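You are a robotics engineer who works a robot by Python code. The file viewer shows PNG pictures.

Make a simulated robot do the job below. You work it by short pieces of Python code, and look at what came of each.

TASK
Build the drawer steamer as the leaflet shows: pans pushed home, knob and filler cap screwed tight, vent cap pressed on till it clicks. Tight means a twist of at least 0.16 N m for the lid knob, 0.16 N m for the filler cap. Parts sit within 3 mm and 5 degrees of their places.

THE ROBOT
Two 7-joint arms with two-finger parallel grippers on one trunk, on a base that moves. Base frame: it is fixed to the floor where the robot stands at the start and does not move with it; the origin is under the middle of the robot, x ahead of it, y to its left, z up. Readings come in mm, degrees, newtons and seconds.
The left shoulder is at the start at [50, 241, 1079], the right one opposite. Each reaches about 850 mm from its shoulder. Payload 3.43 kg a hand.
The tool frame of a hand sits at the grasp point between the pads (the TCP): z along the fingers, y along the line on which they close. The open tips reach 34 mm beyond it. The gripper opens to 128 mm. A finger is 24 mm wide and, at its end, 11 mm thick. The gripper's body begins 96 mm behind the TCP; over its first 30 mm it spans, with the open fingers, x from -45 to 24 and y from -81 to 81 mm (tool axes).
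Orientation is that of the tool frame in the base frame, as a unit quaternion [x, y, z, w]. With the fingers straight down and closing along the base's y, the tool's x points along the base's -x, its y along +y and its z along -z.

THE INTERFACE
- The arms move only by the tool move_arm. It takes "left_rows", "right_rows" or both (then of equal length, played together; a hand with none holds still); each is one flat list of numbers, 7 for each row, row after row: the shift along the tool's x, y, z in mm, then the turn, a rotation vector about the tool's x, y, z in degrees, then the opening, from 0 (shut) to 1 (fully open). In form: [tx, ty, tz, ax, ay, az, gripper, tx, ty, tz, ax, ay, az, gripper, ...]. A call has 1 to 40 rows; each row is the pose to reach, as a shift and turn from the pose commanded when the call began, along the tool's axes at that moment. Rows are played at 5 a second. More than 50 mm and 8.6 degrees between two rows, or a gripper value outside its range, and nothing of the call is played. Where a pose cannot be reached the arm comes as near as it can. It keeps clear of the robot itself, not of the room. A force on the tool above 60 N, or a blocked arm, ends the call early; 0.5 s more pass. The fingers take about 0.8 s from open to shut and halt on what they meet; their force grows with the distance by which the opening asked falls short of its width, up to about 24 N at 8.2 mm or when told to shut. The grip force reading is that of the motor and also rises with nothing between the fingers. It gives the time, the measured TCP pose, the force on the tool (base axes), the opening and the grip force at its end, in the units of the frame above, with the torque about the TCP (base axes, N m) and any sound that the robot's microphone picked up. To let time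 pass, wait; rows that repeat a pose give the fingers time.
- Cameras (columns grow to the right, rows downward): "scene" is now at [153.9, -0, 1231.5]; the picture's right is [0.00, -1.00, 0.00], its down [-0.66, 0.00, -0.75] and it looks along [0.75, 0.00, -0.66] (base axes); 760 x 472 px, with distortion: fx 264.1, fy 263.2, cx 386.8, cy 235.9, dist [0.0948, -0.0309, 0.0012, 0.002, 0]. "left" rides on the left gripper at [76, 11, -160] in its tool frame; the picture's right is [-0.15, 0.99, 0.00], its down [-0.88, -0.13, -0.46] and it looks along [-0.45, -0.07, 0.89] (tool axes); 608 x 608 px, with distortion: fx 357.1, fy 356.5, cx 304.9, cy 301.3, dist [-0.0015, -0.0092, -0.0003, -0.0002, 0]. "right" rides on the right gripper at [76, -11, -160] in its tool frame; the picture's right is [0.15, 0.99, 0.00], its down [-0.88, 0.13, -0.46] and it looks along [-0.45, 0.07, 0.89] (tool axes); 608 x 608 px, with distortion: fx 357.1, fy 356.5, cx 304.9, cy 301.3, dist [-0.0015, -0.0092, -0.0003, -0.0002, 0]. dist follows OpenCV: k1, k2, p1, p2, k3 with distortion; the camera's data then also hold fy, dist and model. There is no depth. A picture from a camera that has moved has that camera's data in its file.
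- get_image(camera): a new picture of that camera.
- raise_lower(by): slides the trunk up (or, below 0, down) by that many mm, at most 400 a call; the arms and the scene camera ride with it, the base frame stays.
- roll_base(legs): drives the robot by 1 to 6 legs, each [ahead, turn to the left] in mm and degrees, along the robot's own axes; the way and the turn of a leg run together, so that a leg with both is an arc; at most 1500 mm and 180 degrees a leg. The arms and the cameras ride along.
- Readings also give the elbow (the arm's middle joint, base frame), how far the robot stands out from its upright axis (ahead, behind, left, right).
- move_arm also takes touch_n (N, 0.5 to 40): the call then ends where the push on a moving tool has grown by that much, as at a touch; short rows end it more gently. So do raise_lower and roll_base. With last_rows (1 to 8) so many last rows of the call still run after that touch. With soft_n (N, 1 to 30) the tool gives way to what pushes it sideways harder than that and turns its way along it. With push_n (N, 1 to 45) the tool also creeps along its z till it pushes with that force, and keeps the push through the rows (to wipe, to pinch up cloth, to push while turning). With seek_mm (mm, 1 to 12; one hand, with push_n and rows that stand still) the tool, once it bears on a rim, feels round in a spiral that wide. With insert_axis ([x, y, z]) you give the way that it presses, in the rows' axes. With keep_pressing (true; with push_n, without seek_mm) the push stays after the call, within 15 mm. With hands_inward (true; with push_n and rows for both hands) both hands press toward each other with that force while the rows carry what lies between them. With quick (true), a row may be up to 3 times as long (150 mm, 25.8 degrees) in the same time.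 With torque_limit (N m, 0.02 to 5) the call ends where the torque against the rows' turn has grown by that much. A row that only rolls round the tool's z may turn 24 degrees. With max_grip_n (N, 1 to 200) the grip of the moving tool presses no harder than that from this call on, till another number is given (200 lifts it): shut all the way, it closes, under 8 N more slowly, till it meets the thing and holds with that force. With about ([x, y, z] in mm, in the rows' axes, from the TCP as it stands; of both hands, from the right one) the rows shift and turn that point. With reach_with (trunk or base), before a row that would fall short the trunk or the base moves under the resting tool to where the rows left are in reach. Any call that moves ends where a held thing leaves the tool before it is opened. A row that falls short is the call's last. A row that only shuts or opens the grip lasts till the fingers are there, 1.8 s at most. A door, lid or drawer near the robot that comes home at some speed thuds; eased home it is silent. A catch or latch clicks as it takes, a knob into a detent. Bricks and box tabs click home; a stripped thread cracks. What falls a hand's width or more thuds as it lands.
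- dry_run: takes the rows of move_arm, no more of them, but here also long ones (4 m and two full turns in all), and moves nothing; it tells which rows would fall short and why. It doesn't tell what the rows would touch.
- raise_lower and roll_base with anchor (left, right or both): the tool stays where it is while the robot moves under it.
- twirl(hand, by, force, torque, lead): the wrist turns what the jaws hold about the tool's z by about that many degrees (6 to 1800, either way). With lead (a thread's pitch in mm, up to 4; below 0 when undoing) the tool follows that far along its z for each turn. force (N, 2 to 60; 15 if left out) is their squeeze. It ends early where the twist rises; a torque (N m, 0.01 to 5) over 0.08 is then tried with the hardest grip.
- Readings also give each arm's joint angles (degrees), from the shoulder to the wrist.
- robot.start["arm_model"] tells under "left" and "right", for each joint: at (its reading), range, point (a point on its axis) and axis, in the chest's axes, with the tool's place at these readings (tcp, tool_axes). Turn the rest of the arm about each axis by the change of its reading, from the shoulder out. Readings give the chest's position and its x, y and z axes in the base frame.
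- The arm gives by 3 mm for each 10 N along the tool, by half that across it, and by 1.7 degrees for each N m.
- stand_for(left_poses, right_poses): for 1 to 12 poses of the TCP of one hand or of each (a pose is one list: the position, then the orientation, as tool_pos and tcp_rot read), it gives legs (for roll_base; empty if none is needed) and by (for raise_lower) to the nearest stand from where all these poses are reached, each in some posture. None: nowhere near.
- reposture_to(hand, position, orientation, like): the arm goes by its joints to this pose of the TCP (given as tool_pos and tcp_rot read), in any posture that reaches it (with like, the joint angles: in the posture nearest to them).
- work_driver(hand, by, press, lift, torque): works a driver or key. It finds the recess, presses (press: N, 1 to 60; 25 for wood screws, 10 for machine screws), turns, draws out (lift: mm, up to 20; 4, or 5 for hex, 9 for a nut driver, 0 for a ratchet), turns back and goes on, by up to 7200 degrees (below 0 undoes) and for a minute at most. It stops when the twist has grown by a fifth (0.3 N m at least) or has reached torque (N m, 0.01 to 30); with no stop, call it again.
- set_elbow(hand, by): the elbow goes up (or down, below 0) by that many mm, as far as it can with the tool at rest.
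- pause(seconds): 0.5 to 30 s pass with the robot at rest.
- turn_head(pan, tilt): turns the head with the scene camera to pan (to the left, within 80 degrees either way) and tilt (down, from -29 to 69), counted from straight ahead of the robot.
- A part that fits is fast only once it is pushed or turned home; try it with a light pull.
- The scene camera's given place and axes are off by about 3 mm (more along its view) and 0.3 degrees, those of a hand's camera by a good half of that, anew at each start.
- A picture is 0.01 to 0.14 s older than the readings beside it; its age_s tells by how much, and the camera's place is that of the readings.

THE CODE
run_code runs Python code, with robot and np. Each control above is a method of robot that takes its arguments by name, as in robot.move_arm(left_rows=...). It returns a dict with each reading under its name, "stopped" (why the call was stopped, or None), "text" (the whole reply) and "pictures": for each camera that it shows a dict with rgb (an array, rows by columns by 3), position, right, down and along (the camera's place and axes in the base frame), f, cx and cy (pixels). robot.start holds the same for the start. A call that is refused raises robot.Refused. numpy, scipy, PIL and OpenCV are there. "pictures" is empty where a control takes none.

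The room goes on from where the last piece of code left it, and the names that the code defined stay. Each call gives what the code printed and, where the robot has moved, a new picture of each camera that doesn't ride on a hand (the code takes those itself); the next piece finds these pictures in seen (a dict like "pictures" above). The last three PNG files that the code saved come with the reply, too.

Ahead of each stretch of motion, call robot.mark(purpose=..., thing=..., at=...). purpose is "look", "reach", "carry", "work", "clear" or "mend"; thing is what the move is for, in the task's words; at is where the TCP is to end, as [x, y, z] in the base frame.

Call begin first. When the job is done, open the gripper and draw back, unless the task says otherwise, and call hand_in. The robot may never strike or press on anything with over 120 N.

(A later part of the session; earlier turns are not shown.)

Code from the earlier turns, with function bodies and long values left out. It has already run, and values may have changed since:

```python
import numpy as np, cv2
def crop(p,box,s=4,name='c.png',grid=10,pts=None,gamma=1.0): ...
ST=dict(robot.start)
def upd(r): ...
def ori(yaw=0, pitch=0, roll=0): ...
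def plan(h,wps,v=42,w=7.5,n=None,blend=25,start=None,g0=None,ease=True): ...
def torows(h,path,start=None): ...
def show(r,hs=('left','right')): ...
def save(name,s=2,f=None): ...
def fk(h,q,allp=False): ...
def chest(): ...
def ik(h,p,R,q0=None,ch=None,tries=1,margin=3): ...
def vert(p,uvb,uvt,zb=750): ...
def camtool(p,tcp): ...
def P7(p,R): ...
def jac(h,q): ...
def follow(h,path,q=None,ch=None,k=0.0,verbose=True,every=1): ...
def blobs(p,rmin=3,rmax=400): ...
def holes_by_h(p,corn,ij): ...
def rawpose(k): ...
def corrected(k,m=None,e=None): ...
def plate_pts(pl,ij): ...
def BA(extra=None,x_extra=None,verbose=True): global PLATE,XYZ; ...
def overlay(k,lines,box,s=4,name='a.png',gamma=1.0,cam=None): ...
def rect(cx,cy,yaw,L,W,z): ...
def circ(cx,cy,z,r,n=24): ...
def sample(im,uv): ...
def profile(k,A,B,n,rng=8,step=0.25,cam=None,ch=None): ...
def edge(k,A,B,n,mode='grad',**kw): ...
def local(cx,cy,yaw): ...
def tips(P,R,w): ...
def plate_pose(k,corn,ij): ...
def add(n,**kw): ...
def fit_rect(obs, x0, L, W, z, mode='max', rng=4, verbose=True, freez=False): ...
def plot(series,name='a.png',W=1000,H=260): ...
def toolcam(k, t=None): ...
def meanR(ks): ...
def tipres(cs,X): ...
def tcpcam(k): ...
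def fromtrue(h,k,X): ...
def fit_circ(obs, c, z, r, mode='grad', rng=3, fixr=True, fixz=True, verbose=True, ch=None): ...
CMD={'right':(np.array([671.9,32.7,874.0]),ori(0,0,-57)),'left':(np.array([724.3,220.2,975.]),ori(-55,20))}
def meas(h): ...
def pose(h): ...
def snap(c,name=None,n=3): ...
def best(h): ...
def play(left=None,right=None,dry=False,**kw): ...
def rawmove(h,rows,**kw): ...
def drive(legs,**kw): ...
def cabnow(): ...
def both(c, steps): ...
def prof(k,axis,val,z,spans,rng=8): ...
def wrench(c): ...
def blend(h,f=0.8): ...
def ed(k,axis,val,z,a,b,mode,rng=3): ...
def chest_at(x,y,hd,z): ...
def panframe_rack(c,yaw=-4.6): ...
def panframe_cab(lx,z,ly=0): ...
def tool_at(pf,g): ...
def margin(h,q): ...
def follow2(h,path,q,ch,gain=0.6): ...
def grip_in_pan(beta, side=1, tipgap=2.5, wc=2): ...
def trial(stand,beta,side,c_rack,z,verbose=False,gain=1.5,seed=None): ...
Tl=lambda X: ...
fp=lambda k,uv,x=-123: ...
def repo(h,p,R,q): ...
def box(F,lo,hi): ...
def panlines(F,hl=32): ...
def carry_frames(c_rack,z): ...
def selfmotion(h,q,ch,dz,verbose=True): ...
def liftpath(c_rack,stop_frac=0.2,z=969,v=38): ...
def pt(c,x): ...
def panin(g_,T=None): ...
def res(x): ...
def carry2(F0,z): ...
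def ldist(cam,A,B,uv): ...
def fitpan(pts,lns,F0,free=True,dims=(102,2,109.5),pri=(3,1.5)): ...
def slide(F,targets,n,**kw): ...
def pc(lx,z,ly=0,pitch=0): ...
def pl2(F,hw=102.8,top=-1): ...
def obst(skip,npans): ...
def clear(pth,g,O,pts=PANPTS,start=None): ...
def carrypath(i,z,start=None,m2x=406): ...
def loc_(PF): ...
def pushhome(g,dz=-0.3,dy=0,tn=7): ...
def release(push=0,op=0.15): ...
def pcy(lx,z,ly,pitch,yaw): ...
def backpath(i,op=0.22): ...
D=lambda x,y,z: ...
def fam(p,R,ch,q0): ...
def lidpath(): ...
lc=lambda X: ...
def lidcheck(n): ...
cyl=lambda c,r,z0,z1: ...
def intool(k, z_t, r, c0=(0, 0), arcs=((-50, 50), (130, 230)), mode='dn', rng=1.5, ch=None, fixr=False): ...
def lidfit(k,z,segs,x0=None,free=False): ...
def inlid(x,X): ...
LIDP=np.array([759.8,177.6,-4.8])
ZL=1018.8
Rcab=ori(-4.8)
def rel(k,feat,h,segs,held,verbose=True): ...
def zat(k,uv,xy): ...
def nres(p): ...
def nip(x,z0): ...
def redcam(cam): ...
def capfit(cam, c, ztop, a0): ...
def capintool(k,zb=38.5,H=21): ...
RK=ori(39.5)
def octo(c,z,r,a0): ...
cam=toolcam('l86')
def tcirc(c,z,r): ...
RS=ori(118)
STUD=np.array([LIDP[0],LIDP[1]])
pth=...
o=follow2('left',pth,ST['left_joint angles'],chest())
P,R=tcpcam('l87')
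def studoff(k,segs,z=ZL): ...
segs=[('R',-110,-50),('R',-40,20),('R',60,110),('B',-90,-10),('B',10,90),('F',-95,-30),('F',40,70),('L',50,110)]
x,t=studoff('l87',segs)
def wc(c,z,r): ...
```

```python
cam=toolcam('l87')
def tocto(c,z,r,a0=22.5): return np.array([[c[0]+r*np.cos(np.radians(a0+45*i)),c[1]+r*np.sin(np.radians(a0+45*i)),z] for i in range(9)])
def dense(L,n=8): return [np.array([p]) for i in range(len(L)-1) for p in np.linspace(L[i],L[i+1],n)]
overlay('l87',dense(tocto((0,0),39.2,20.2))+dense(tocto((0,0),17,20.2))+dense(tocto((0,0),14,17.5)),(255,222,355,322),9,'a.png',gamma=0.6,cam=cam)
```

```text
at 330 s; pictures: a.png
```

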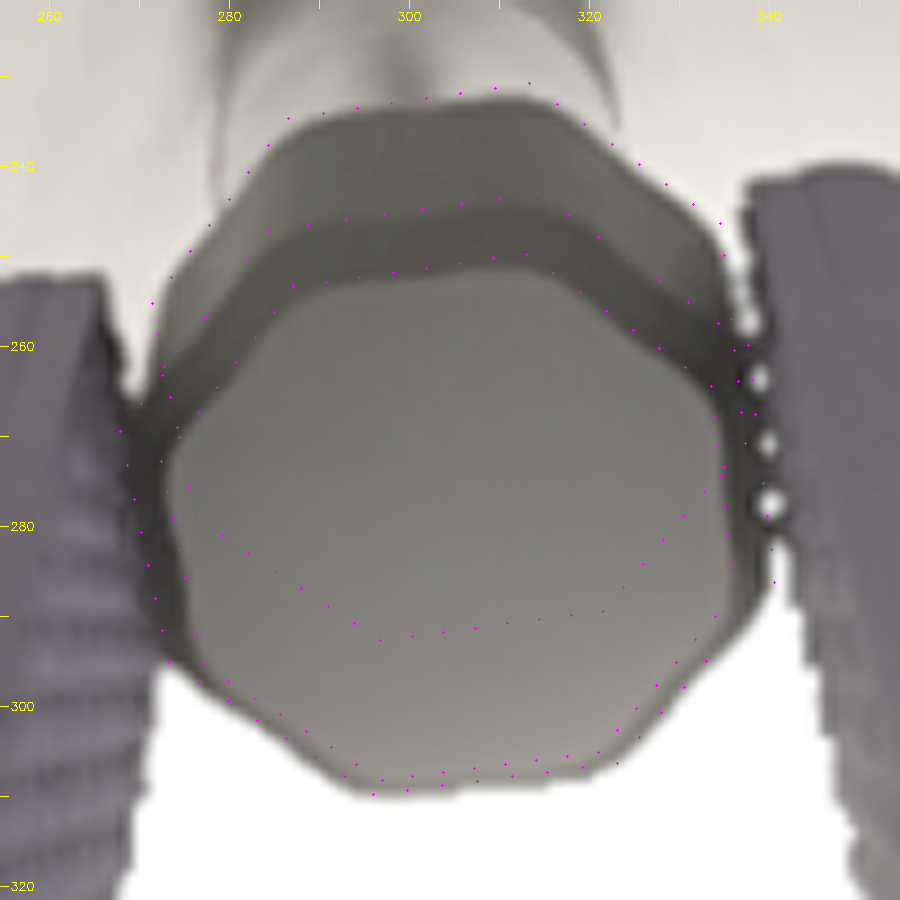

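```python
HELD=np.array([-0.4,0])
d=R.apply([t[0]-HELD[0],t[1]-HELD[1],0]); print(d)
tgt=np.array([759.8+2.3,177.6-0.2,1090.5])
robot.mark(purpose='carry',thing='lid knob',at=tgt.tolist())
r=play(left=plan('left',[(tgt,RS,0)],v=10))
snap('left','l88')
segs=[('R',-110,-50),('R',-40,20),('R',60,100),('B',-70,-10),('B',10,90),('F',-95,-30),('F',35,55),('L',55,110)]
LIDP_=LIDP; 
def studoff(k,segs,x0,z=ZL):
    x=fit_rect([(k,*s) for s in segs],x0,246.5,216.3,z,mode='grad',rng=3.5,freez=True)
    P,R=tcpcam(k); S_=np.array([x[0],x[1],x[5]+14]); t=R.inv().apply(S_-P); print('boss top in tool',t.round(2).tolist(),'P',P.round(2).tolist(),'tilt',np.degrees(R.apply([0,0,1])[:2]).round(2).tolist()); return x,t
x,t=studoff('l88',segs,(761.5,179,-4.8))
overlay('l88',[wc(x,x[5],16),wc(x,x[5]+14,16)],(255,190,355,290),9,'a.png')
snap('scene','s88'); crop('s88',(225,170,305,240),12,'b.png')
```

```text
[ 2.8 -0.8 -0. ]
left cmd [ 762.1  177.4 1090.5] best [ 761.9  178.3 1091.6] rot err [-0.14, 0.2, -0.01] elbow [523.4, 349.3, 1270.3]
stopped: None t 331.1 base [192.8, -23.5, -3.3] chest [190.4, -22.9, 1192.8]
left tool_pos=[760.7, 177.4, 1091.7] tcp_rot=[0.857, -0.515, 0.0, 0.002] wrist_force=[0.4, -0.2, -0.6] torque=[-0.01, -0.02, 0.01] gripper_width=38.7 finger_force=23.8 joint angles=[107.5, 33.0, -94.7, 68.9, 102.2, -99.8, 157.8]
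  > left joints allow a turn about the tool's z of: [330.0, -10.0]
rect [762.84, 178.75, -4.82, 246.44, 216.25, 1018.7] [('l88', 'R', -0.1), ('l88', 'R', -0.0), ('l88', 'R', -0.1), ('l88', 'R', -0.1), ('l88', 'R', -0.0), ('l88', 'R', 0.3), ('l88', 'B', -0.0), ('l88', 'B', 0.0), ('l88', 'B', 0.0), ('l88', 'B', -0.0), ('l88', 'F', -0.1), ('l88', 'F', -0.1), ('l88', 'F', -0.2), ('l88', 'F', 0.7), ('l88', 'L', 0.0), ('l88', 'L', -0.0)]
boss top in tool [0.24, -0.73, 58.87] P [762.36, 178.7, 1091.58] tilt [-0.27, -0.08]
at 331 s; pictures: scene, a.png, b.png
```

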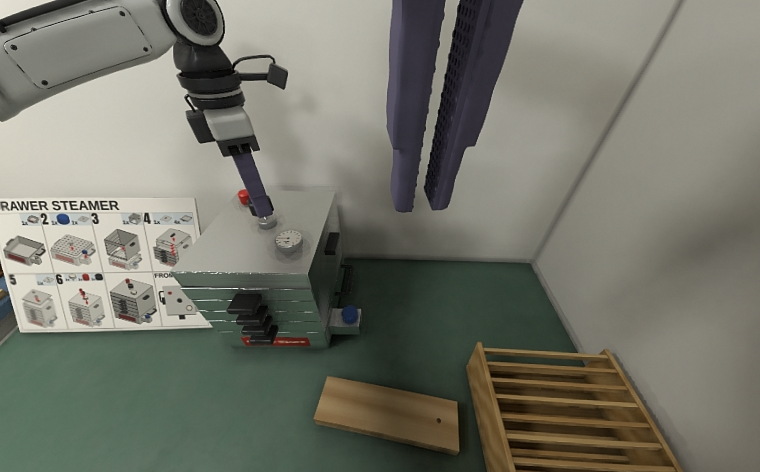

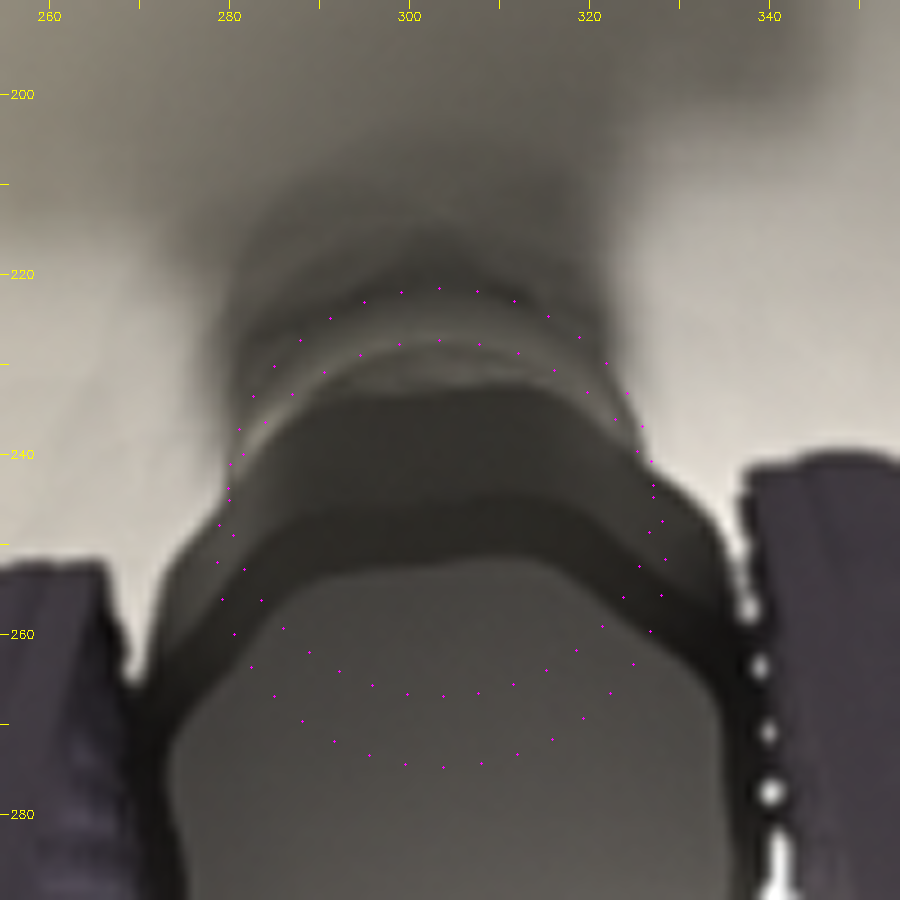

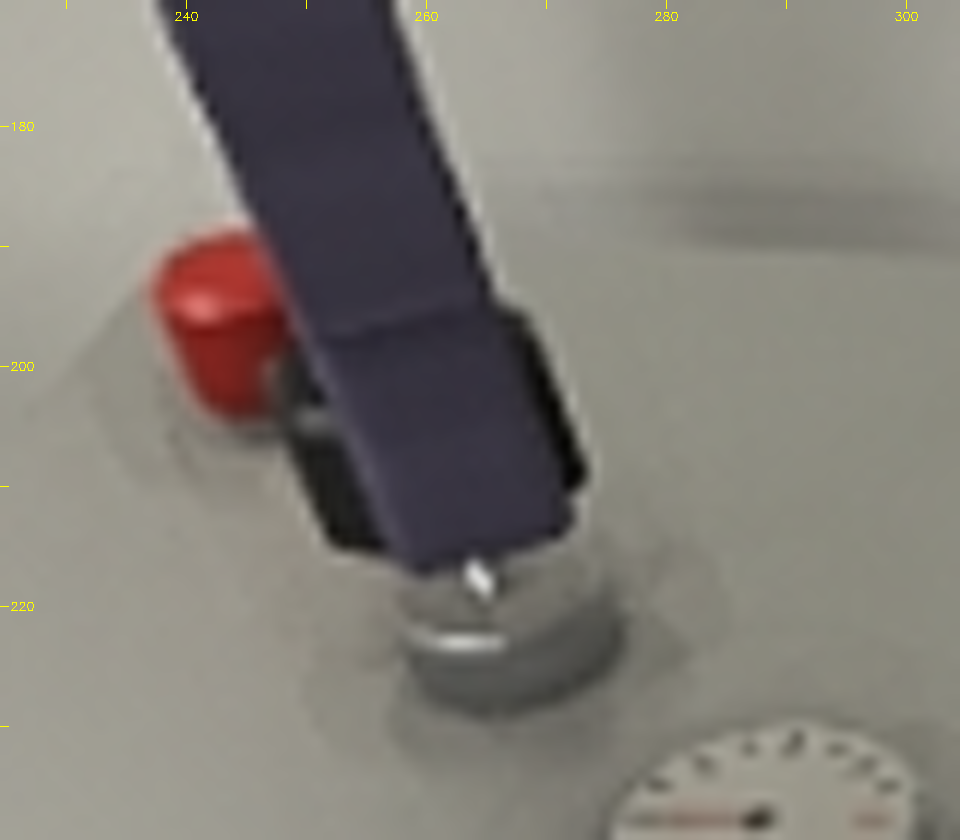

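```python
robot.mark(purpose='carry',thing='lid knob',at=[762.7,177.6,1074])
rows=[[0.35,-0.7,z,0,0,0,0] for z in (3,6,9,11.5,14,16,18,19.5)]
r=rawmove('left',rows,touch_n=4)
print(r.get('heard'))
snap('left','l89')
x,t=studoff('l89',[('R',-110,-50),('R',-40,20),('R',60,90),('B',-50,-10),('B',10,90),('F',-95,-30),('L',60,110)],(762.5,178.5,-4.8))
overlay('l89',[wc(x,x[5],16),wc(x,x[5]+14,16)],(255,200,355,320),8,'a.png')
snap('scene','s89'); crop('s89',(225,170,305,240),12,'b.png')
```

```text
left best [ 762.7  178.6 1076.1] roll -118.0
stopped: stopped in row 8 (left hand): the force on the tool changed by as much as was asked; the commanded pose now lies on the row's line, as far along as the tool got t 333.2 base [192.8, -23.5, -3.3] chest [190.4, -22.9, 1192.8]
left tool_pos=[761.3, 176.5, 1075.8] tcp_rot=[0.857, -0.515, 0.0, 0.001] wrist_force=[-0.4, -0.4, 0.0] torque=[0.01, 0.01, 0.0] gripper_width=38.7 finger_force=24.4 joint angles=[106.0, 33.5, -94.7, 70.1, 101.3, -98.4, 158.2]
  > left joints allow a turn about the tool's z of: [330.0, -10.0]
  > stopped in row 8 (left hand): the force on the tool changed by as much as was asked; the commanded pose now lies on the row's line, as far along as the tool got
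None
rect [763.14, 180.02, -4.73, 246.27, 216.06, 1018.35] [('l89', 'R', 0.5), ('l89', 'R', -0.2), ('l89', 'R', -0.2), ('l89', 'R', -0.3), ('l89', 'R', -0.2), ('l89', 'R', 1.2), ('l89', 'B', -0.1), ('l89', 'B', -0.0), ('l89', 'B', 0.0), ('l89', 'B', -0.0), ('l89', 'F', 0.0), ('l89', 'F', 0.0), ('l89', 'L', -0.0), ('l89', 'L', -0.0)]
boss top in tool [-0.52, -0.11, 43.85] P [763.33, 179.5, 1076.2] tilt [-0.07, 0.01]
at 334 s; pictures: scene, a.png, b.png
```

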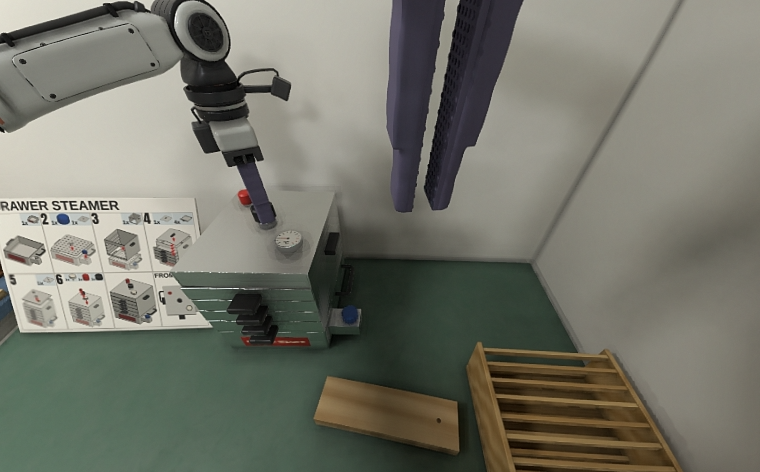

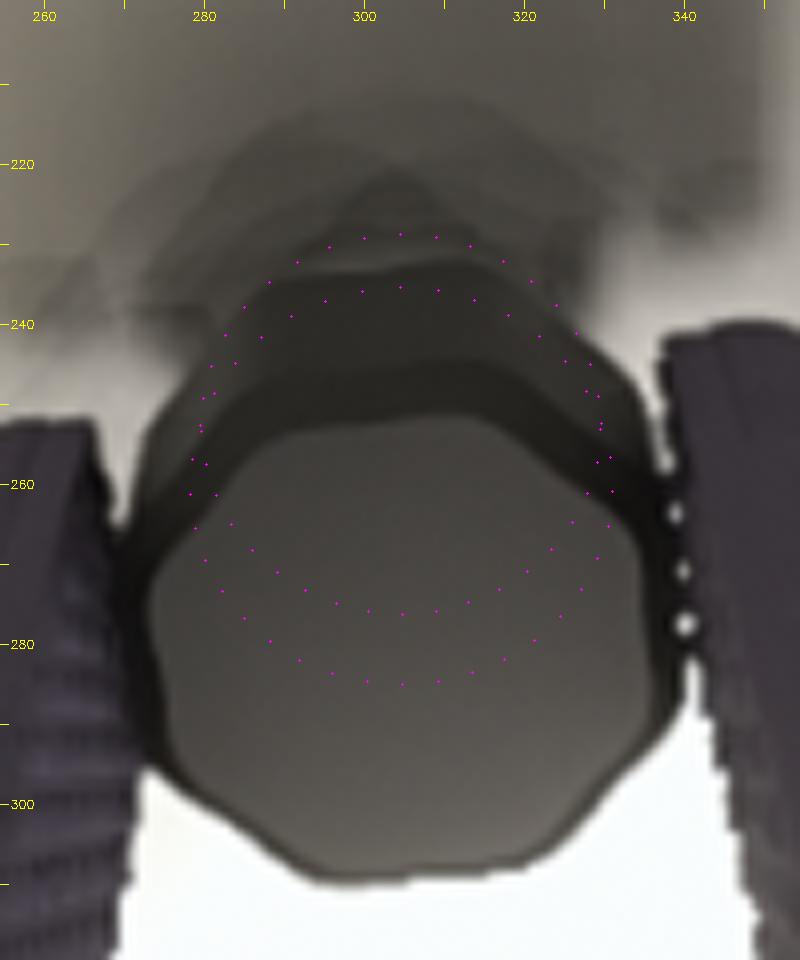

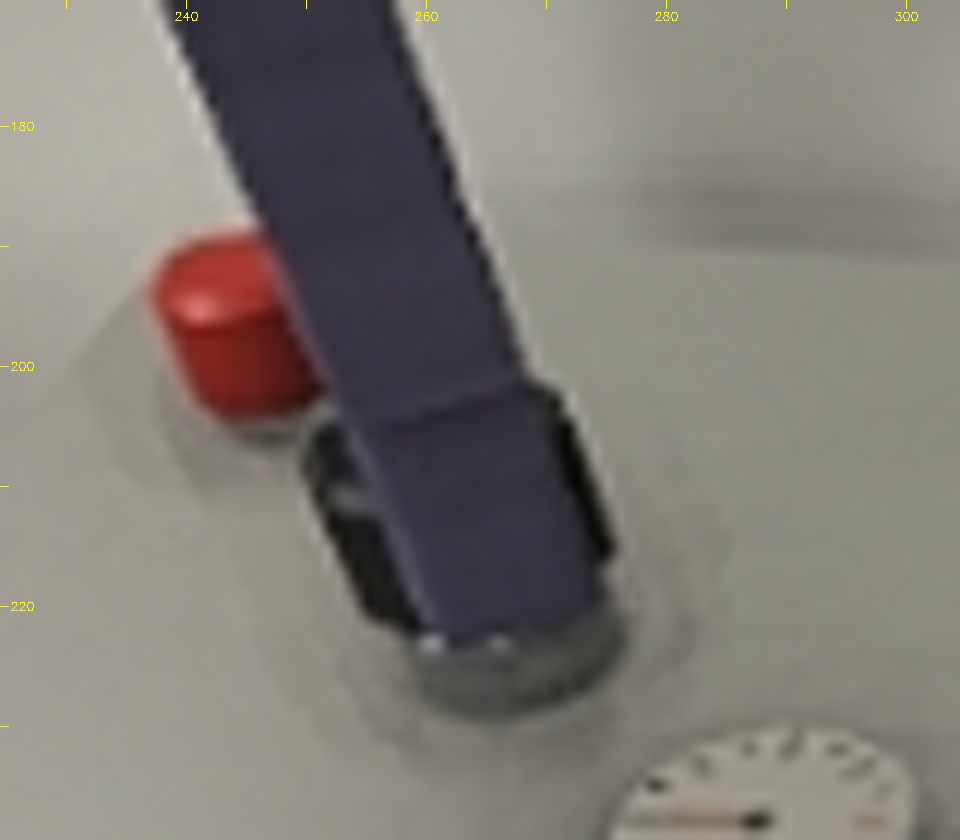

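```python
robot.mark(purpose='work',thing='lid knob',at=[762,178,1072])
rows=[[0,0,0,0,0,13*i,0] for i in range(1,13)]
r=rawmove('left',rows,push_n=4,torque_limit=0.14)
print(r.get('heard'))
snap('left','l90'); save('l90',1.5)
```

```text
left best [ 760.3  177.5 1075. ] roll 37.9
stopped: None t 336.9 base [192.8, -23.4, -3.3] chest [190.0, -22.6, 1192.8]
left tool_pos=[760.4, 178.0, 1074.3] tcp_rot=[0.324, 0.946, 0.0, -0.001] wrist_force=[-1.5, 2.9, 2.5] torque=[0.04, 0.0, 0.03] gripper_width=38.7 finger_force=24.2 joint angles=[99.3, 33.4, -82.9, 70.0, 93.2, -104.2, 3.0]
  > left joints allow a turn about the tool's z of: [170.0, -170.0]
None
at 337 s; pictures: scene, l90.png
```

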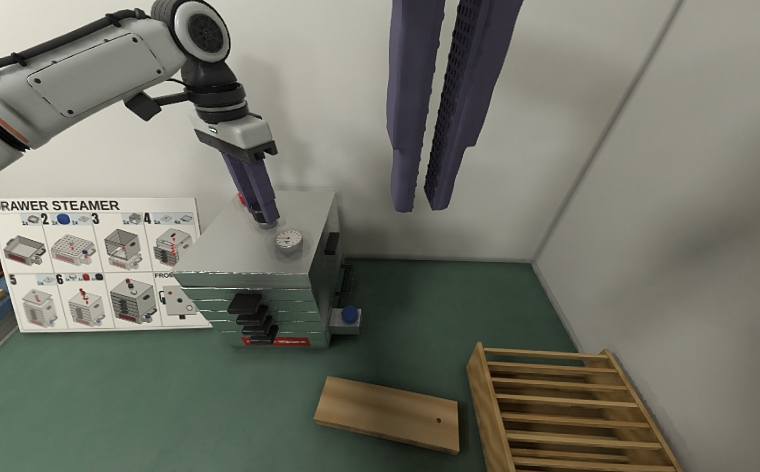

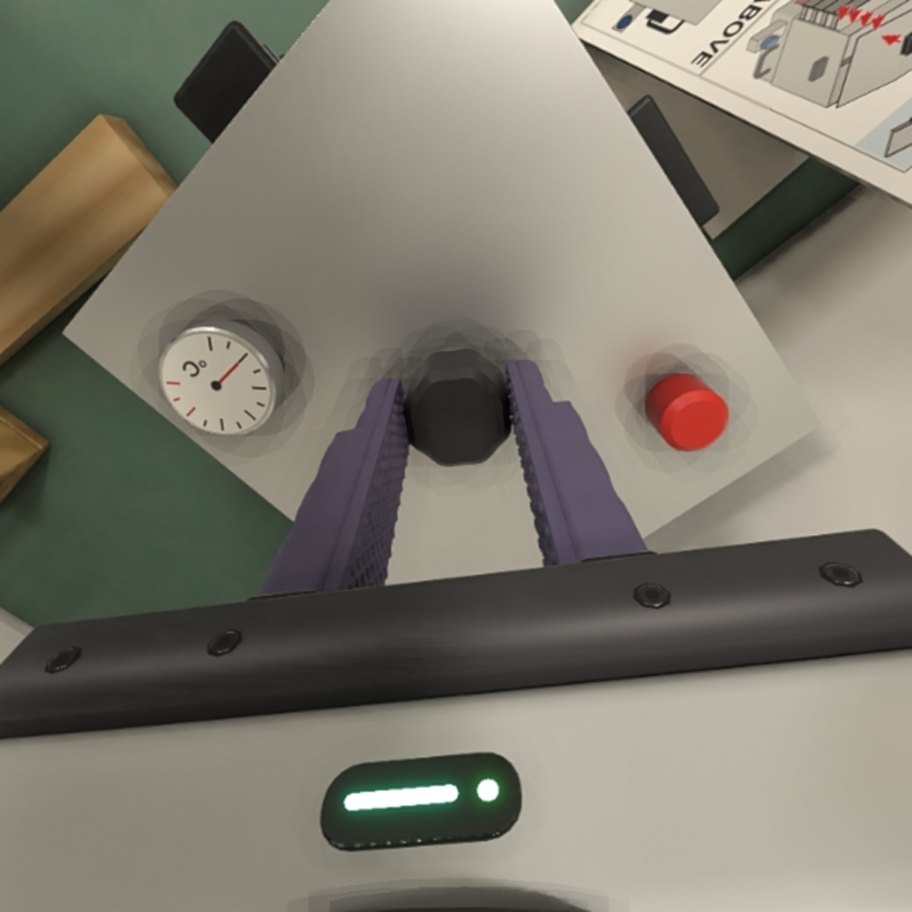

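```python
rows=[[0,0,0,0,0,13*i,0] for i in range(1,13)]
r=robot.dry_run(left_rows=[float(v) for row in rows for v in row]); print(r['text'])
if 'every row is in reach' in r['text']:
    r=rawmove('left',rows,push_n=4,torque_limit=0.14)
    print(r.get('heard'))
    snap('left','l91'); save('l91',1.5)
```

```text
every row is in reach
left best [ 762.6  179.4 1076.1] roll -166.1
stopped: None t 342.2 base [192.8, -23.5, -3.3] chest [190.1, -22.8, 1192.8]
left tool_pos=[760.9, 177.8, 1075.7] tcp_rot=[0.993, -0.121, 0.002, 0.0] wrist_force=[-0.9, 2.4, 3.3] torque=[0.0, 0.07, 0.03] gripper_width=38.7 finger_force=23.8 joint angles=[95.4, 32.8, -76.0, 70.2, 88.4, -107.3, -152.9]
  > left joints allow a turn about the tool's z of: [10.0, -320.0]
None
at 342 s; pictures: scene, l91.png
```

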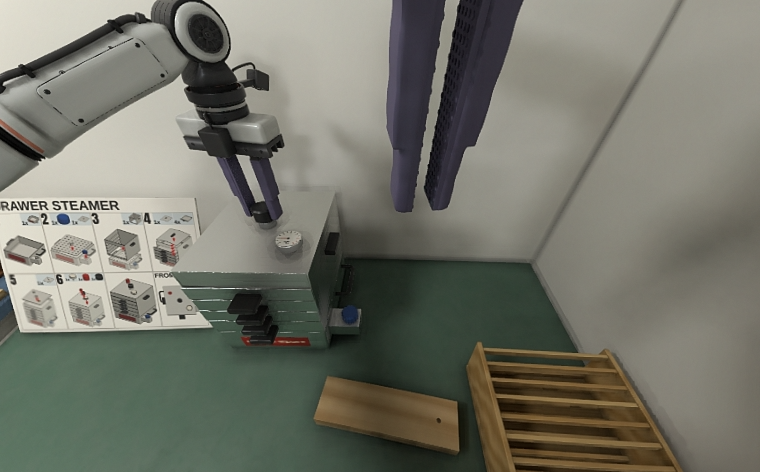

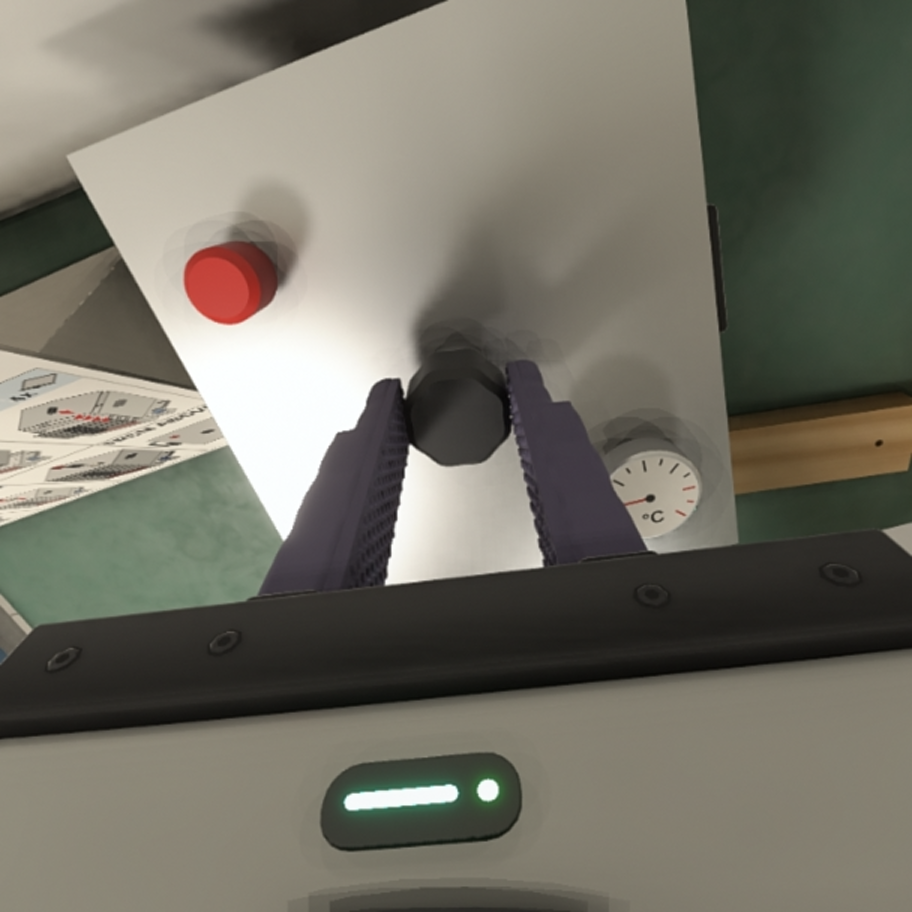

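```python
x,t=studoff('l89',[('R',-110,-60),('R',-40,20),('B',-50,-10),('B',10,90),('F',-95,-30),('L',60,110)],(763,179.5,-4.8))
x,t=studoff('l90',[('F',-100,-30),('F',30,80),('R',-110,-40),('R',-40,0),('L',-110,-50),('L',-30,30)],(760,177.5,-4.8))
x,t=studoff('l91',[('B',-10,40),('B',40,100),('L',-40,20),('L',30,100),('R',-70,-40),('R',45,90)],(762,179,-4.8))
snap('scene','s91'); crop('s91',(225,170,305,240),12,'b.png')
```

```text
rect [763.2, 180.0, -4.86, 246.07, 216.37, 1018.39] [('l89', 'R', 0.4), ('l89', 'R', -0.2), ('l89', 'R', -0.1), ('l89', 'R', -0.1), ('l89', 'B', 0.0), ('l89', 'B', 0.1), ('l89', 'B', -0.0), ('l89', 'B', -0.1), ('l89', 'F', 0.1), ('l89', 'F', -0.0), ('l89', 'L', -0.0), ('l89', 'L', 0.0)]
boss top in tool [-0.47, -0.16, 43.81] P [763.33, 179.5, 1076.2] tilt [-0.07, 0.01]
rect [760.92, 177.12, -4.9, 246.5, 215.66, 1018.26] [('l90', 'F', -0.2), ('l90', 'F', -0.1), ('l90', 'F', -0.1), ('l90', 'F', 0.5), ('l90', 'R', 0.1), ('l90', 'R', 0.0), ('l90', 'R', -0.0), ('l90', 'R', -0.1), ('l90', 'L', -2.4), ('l90', 'L', -0.0), ('l90', 'L', 0.2), ('l90', 'L', 0.3)]
boss top in tool [-0.71, 0.18, 43.0] P [760.2, 177.3, 1075.26] tilt [0.07, 0.16]
rect [762.95, 179.95, -4.81, 246.5, 216.45, 1018.95] [('l91', 'B', 0.1), ('l91', 'B', 0.0), ('l91', 'B', -0.0), ('l91', 'B', -0.1), ('l91', 'L', 0.1), ('l91', 'L', -0.0), ('l91', 'L', -0.0), ('l91', 'L', 0.0), ('l91', 'R', 0.0), ('l91', 'R', 0.0), ('l91', 'R', -0.0), ('l91', 'R', -0.0)]
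boss top in tool [-0.47, 0.16, 43.34] P [763.31, 180.08, 1076.29] tilt [0.17, -0.12]
at 345 s; pictures: b.png
```

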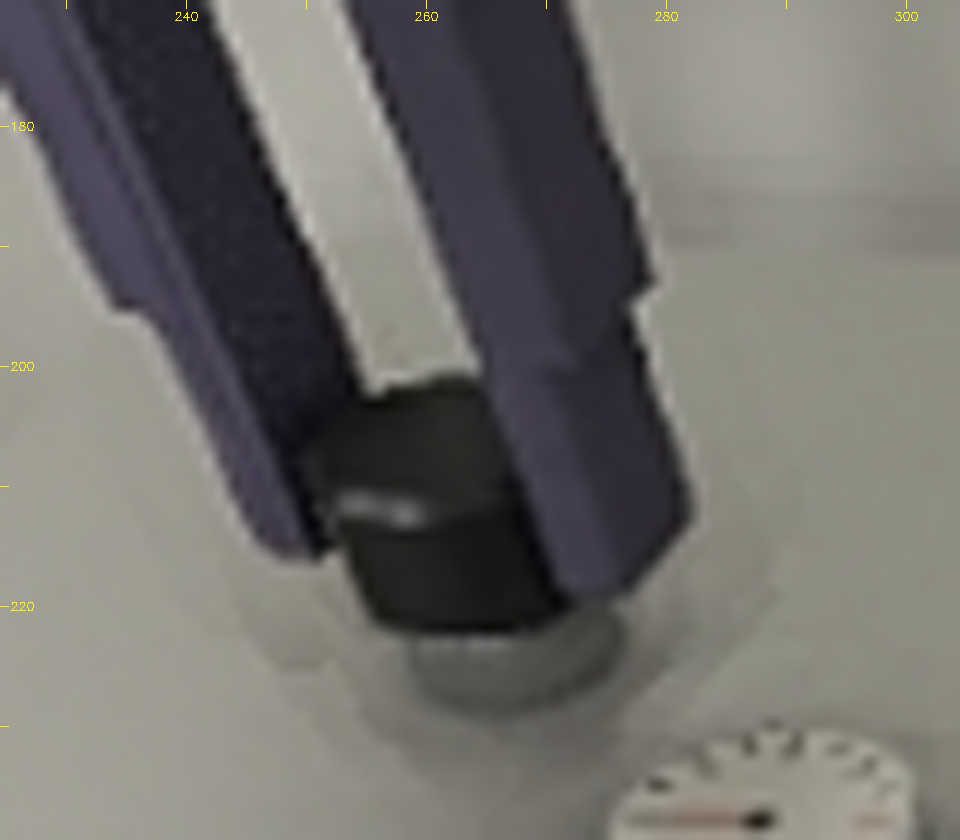

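```python
robot.mark(purpose='work',thing='lid knob',at=[761,178,1072])
r=upd(robot.twirl(hand='left',by=720,force=20,torque=0.25,lead=1)); CMD['left']=best('left'); show(r,['left'])
snap('left','l92'); save('l92',1.5); snap('scene','s92'); crop('s92',(225,170,305,240),12,'b.png')
```

```text
stopped: None t 401.0 base [192.8, -23.5, -3.3] chest [190.4, -22.9, 1192.8]
left tool_pos=[761.0, 177.8, 1073.0] tcp_rot=[0.124, 0.992, -0.001, -0.001] wrist_force=[0.0, -0.3, -0.1] torque=[-0.01, 0.0, 0.01] gripper_width=58.7 finger_force=0.0 joint angles=[86.2, 29.6, -59.2, 69.8, 76.1, -115.8, 25.2]
  > fingers rolled: 720.0
  > strokes: 6
at 401 s; pictures: scene, l92.png, b.png
```

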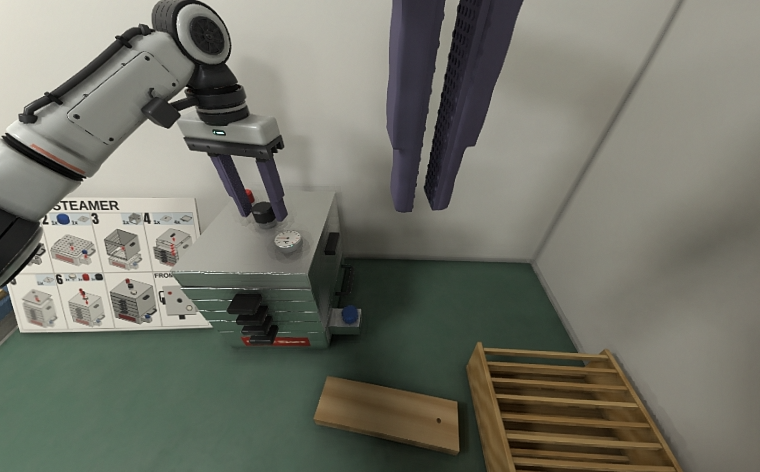

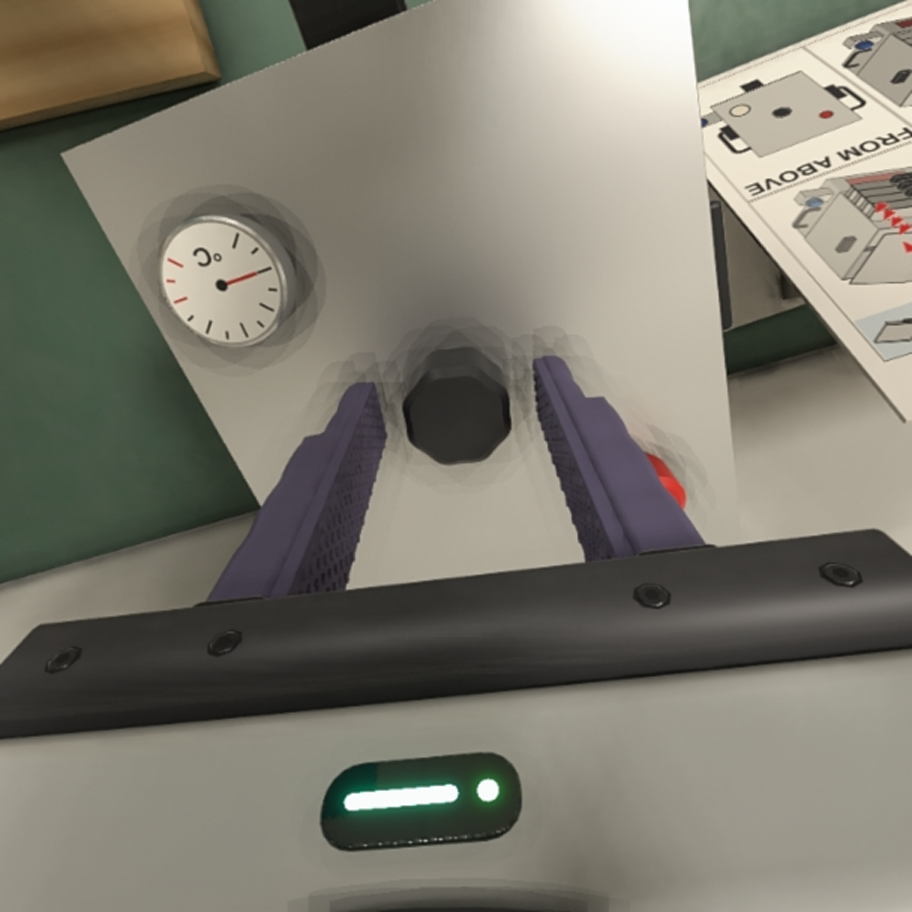

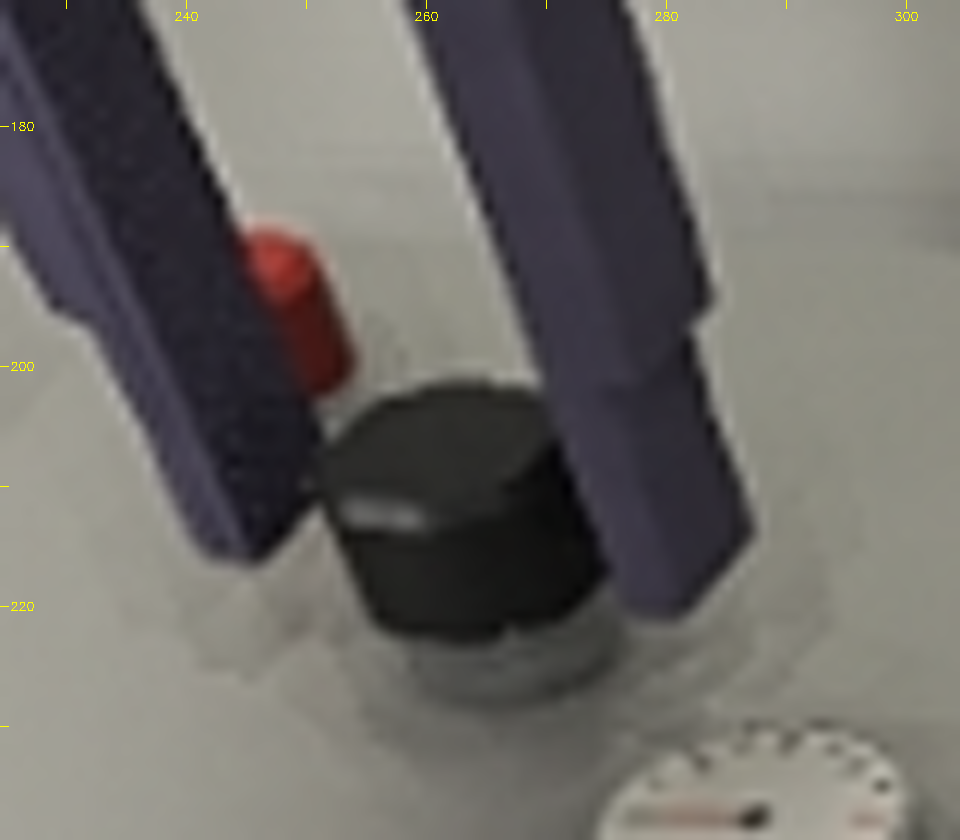

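```python
print(r['text']); print(ST['left_elbow'])
x,t=studoff('l92',[('F',-110,-40),('F',50,100),('R',-95,-40),('R',-40,20),('L',-70,-30),('L',50,90)],(761,177.5,-4.8))
cam=toolcam('l92')
overlay('l92',dense(tocto((-0.3,0),39.2,20.2))+dense(tocto((-0.3,0),14,17.5)),(255,222,355,322),9,'a.png',gamma=0.6,cam=cam)
```

```text
time_s: 401.0
left_tool_pos: [761.0, 177.8, 1073.0]
left_tcp_rot: [0.124, 0.992, -0.001, -0.001]
left_wrist_force: [0.0, -0.3, -0.1]
left_mean force: [0.07, 0.18, 0.03]
left_torque: [-0.01, 0.0, 0.01]
left_gripper_width: 58.7
left_finger_force: 0.0
left_joint angles: [86.2, 29.6, -59.2, 69.8, 76.1, -115.8, 25.2]
left_elbow: [538.9, 338.4, 1184.6]
right_tool_pos: [488.4, -59.6, 1282.0]
right_tcp_rot: [-0.045, 0.998, 0.017, 0.043]
right_wrist_force: [0.8, -1.0, 0.0]
right_mean force: [0.13, 0.03, 0.02]
right_torque: [0.02, 0.01, -0.01]
right_gripper_width: 11.9
right_finger_force: 0.1
right_joint angles: [145.1, 17.4, -90.5, 92.3, -40.3, 98.9, -108.5]
right_elbow: [394.7, -350.5, 1436.1]
trunk travel left (down, up): [-363.0, 38.0]
robot x, y, heading: [192.8, -23.5, -3.3]
stands out: [608.0, 280.0, 453.0, 369.0]
chest position: [190.4, -22.9, 1192.8]
chest axes: [[0.9983, -0.0584, 0.0], [0.0584, 0.9983, 0.0], [0.0, 0.0, 1.0]]
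head pan, tilt: [0.0, 41.5]
fingers rolled: 720.0
strokes: 6
[538.9, 338.4, 1184.6]
rect [759.22, 177.84, -4.44, 246.5, 216.26, 1018.88] [('l92', 'F', 0.6), ('l92', 'F', 0.9), ('l92', 'F', -0.8), ('l92', 'F', -0.6), ('l92', 'R', 0.6), ('l92', 'R', 0.2), ('l92', 'R', -0.2), ('l92', 'R', -0.6), ('l92', 'L', 0.4), ('l92', 'L', 0.6), ('l92', 'L', -0.4), ('l92', 'L', -0.6)]
boss top in tool [1.92, -0.19, 41.35] P [761.19, 177.53, 1074.23] tilt [-0.1, 0.03]
at 401 s; pictures: a.png
```

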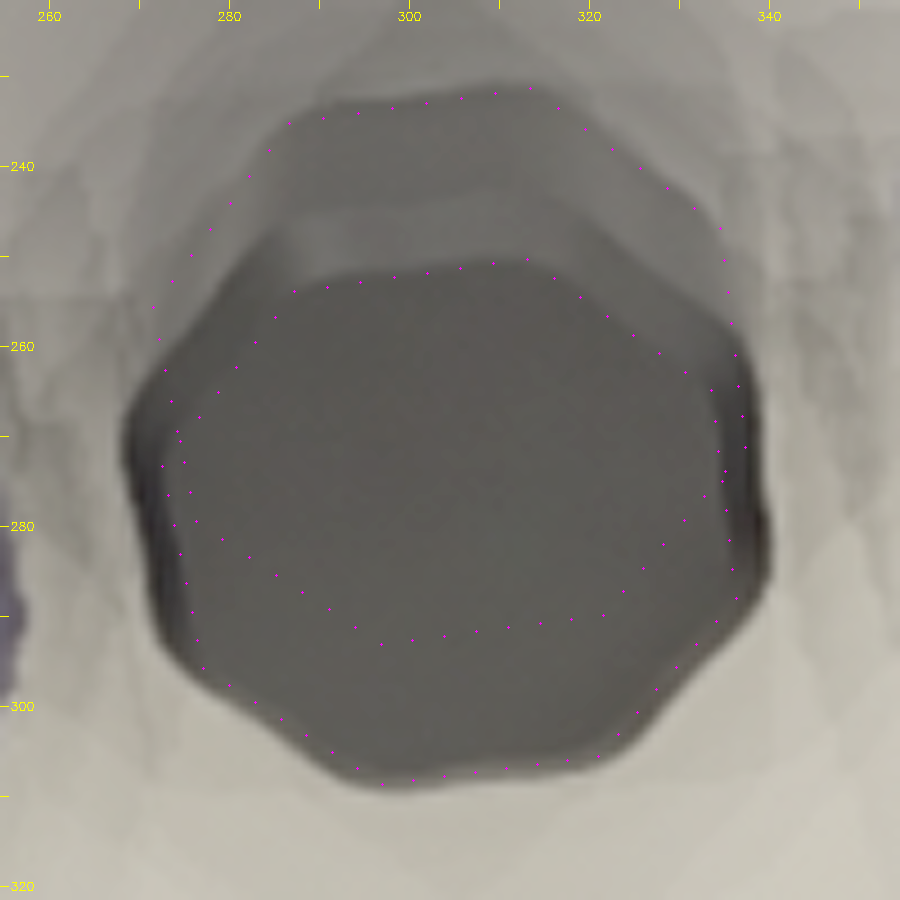

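```python
robot.mark(purpose='work',thing='lid knob',at=[761,178,1071])
r=upd(robot.twirl(hand='left',by=1080,force=20,torque=0.25,lead=1)); CMD['left']=best('left'); show(r,['left']); print(ST['left_elbow'], r.get('heard'))
snap('left','l93'); save('l93',1.5); snap('scene','s93'); crop('s93',(225,170,305,240),12,'b.png')
```

```text
stopped: the twist at the wrist rose to the torque asked for t 436.3 base [192.8, -23.5, -3.3] chest [190.4, -22.9, 1192.8]
left tool_pos=[761.7, 179.0, 1073.1] tcp_rot=[0.042, 0.999, -0.005, -0.003] wrist_force=[0.2, -1.0, 0.1] torque=[0.0, 0.02, 0.02] gripper_width=58.7 finger_force=0.2 joint angles=[85.2, 29.5, -57.4, 69.9, 75.2, -116.3, 34.4]
  > fingers rolled: 404.0
  > strokes: 5
  > stopped: the twist at the wrist rose to the torque asked for
[540.1, 335.4, 1178.1] None
at 436 s; pictures: scene, l93.png, b.png
```

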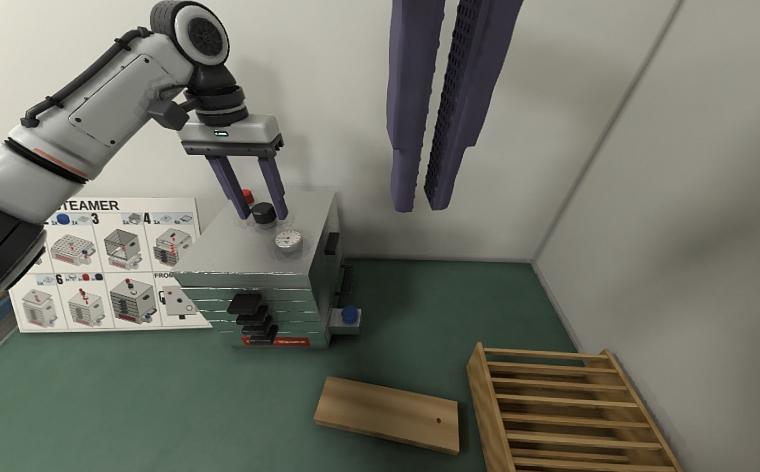

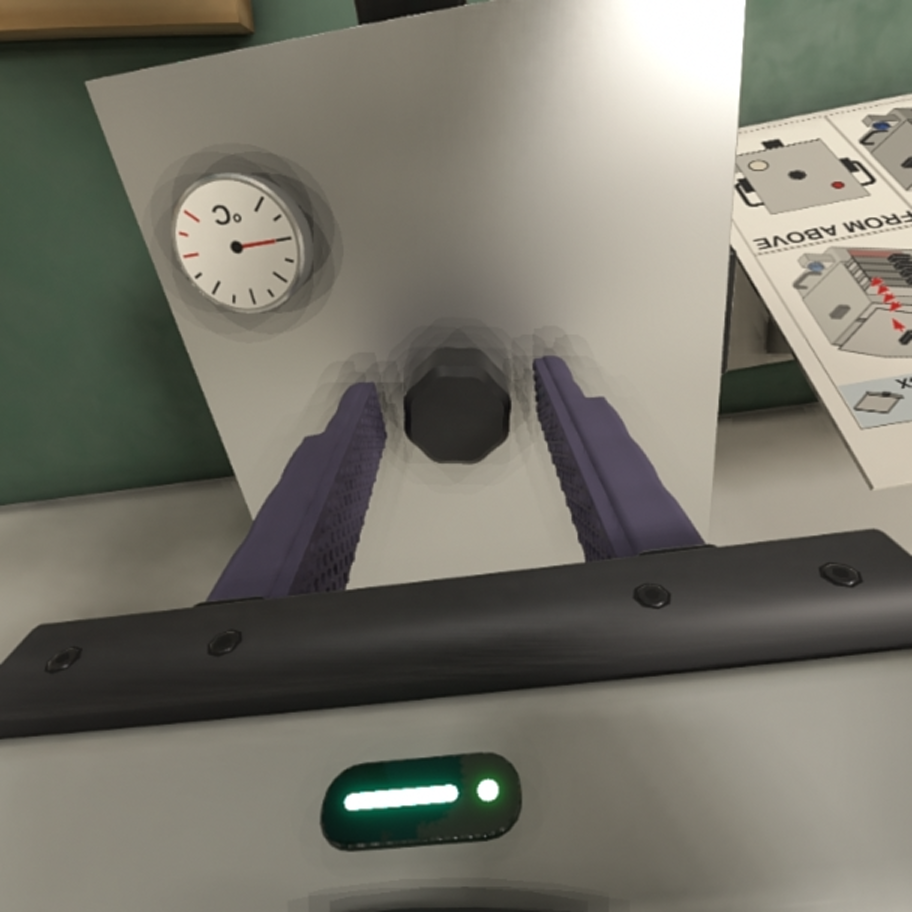

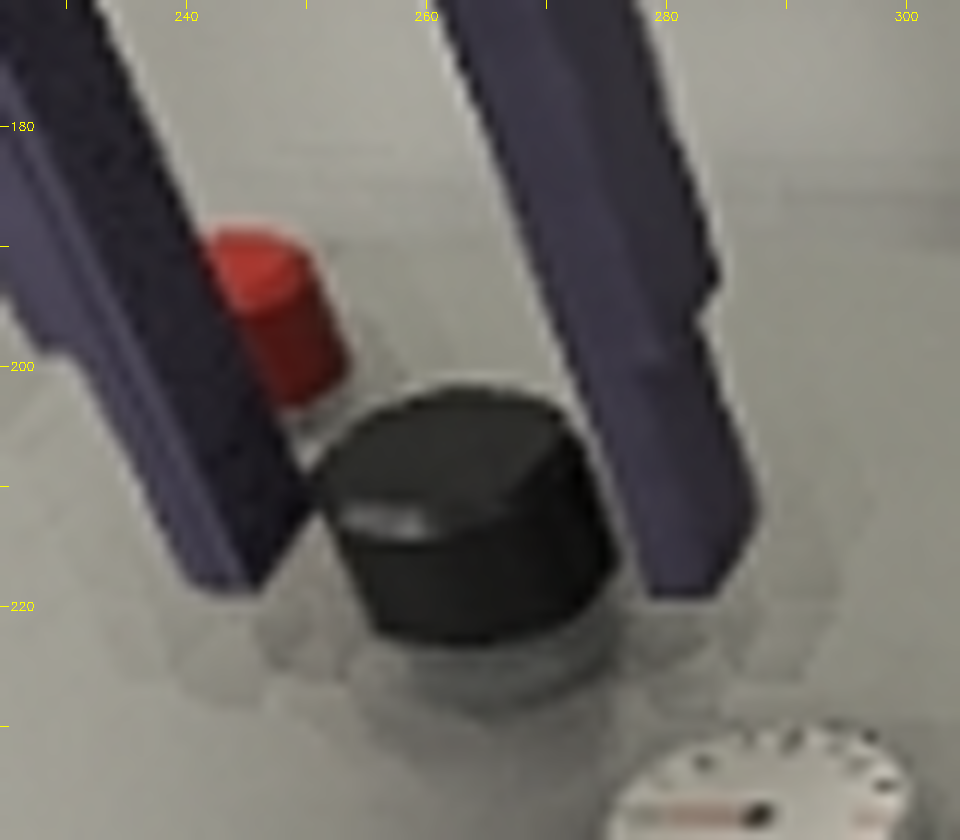

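```python
x,t=studoff('l93',[('F',-110,-40),('F',30,60),('R',-95,-40),('R',-40,20),('L',-90,-30),('L',50,70)],(761,178,-4.8))
print(CMD['left'][0], (CMD['left'][1]*Rcab.inv()).as_rotvec(degrees=True))
p0=CMD['left'][0]
pth=plan('left',[((p0[0]-3,p0[1],1115),Rcab,0.5),((640,260,1135),ori(0,5),0.55),((520,340,1120),ori(-15,25),0.6)],g0=0.46)
o=follow2('left',pth,ST['left_joint angles'],chest())
for i in range(0,len(o)): print(i,pth[i][0].round(0),o[i][0].round(0),o[i][1].round(0),round(o[i][2],1))
r=play(left=pth,dry=True)
```

```text
rect [762.06, 178.19, -4.79, 246.5, 216.54, 1019.2] [('l93', 'F', -0.7), ('l93', 'F', -0.9), ('l93', 'F', 0.5), ('l93', 'F', 2.3), ('l93', 'R', -0.1), ('l93', 'R', -0.1), ('l93', 'R', 0.0), ('l93', 'R', 0.1), ('l93', 'L', -0.6), ('l93', 'L', -0.4), ('l93', 'L', 0.5), ('l93', 'L', 0.5)]
boss top in tool [-0.59, -0.02, 39.57] P [761.63, 178.63, 1072.77] tilt [-0.22, -0.54]
[ 761.6  178.7 1072.9] [-0.5  0.3  0. ]
0 [ 761.  179. 1083.] [  89.   31.  -63.   69.   80. -114.   35.] [ 538.  341. 1198.] 0.0
1 [ 754.  182. 1108.] [  95.   32.  -69.   70.   86. -114.   36.] [ 533.  348. 1224.] 0.0
2 [ 726.  201. 1121.] [  97.   39.  -70.   80.   90. -114.   41.] [ 515.  380. 1229.] 0.0
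3 [ 692.  225. 1126.] [  98.   47.  -71.   90.   94. -113.   46.] [ 488.  416. 1232.] 0.0
4 [ 657.  248. 1132.] [ 100.   55.  -71.  100.   98. -113.   49.] [ 457.  447. 1234.] 0.0
5 [ 623.  271. 1133.] [ 102.   65.  -71.  110.  100. -110.   49.] [ 416.  478. 1231.] 0.0
6 [ 588.  295. 1129.] [ 103.   76.  -70.  121.  101. -106.   43.] [ 359.  506. 1220.] 0.0
7 [ 553.  318. 1124.] [ 104.   90.  -68.  130.  103. -101.   35.] [ 290.  523. 1205.] 0.1
8 [ 528.  334. 1121.] [105. 100. -68. 134. 105. -97.  26.] [ 234.  525. 1190.] 0.0
9 [ 520.  340. 1120.] [105. 104. -67. 136. 106. -95.  23.] [ 215.  523. 1185.] 0.0
10 rows: every row is in reach
at 436 s; pictures: scene
```

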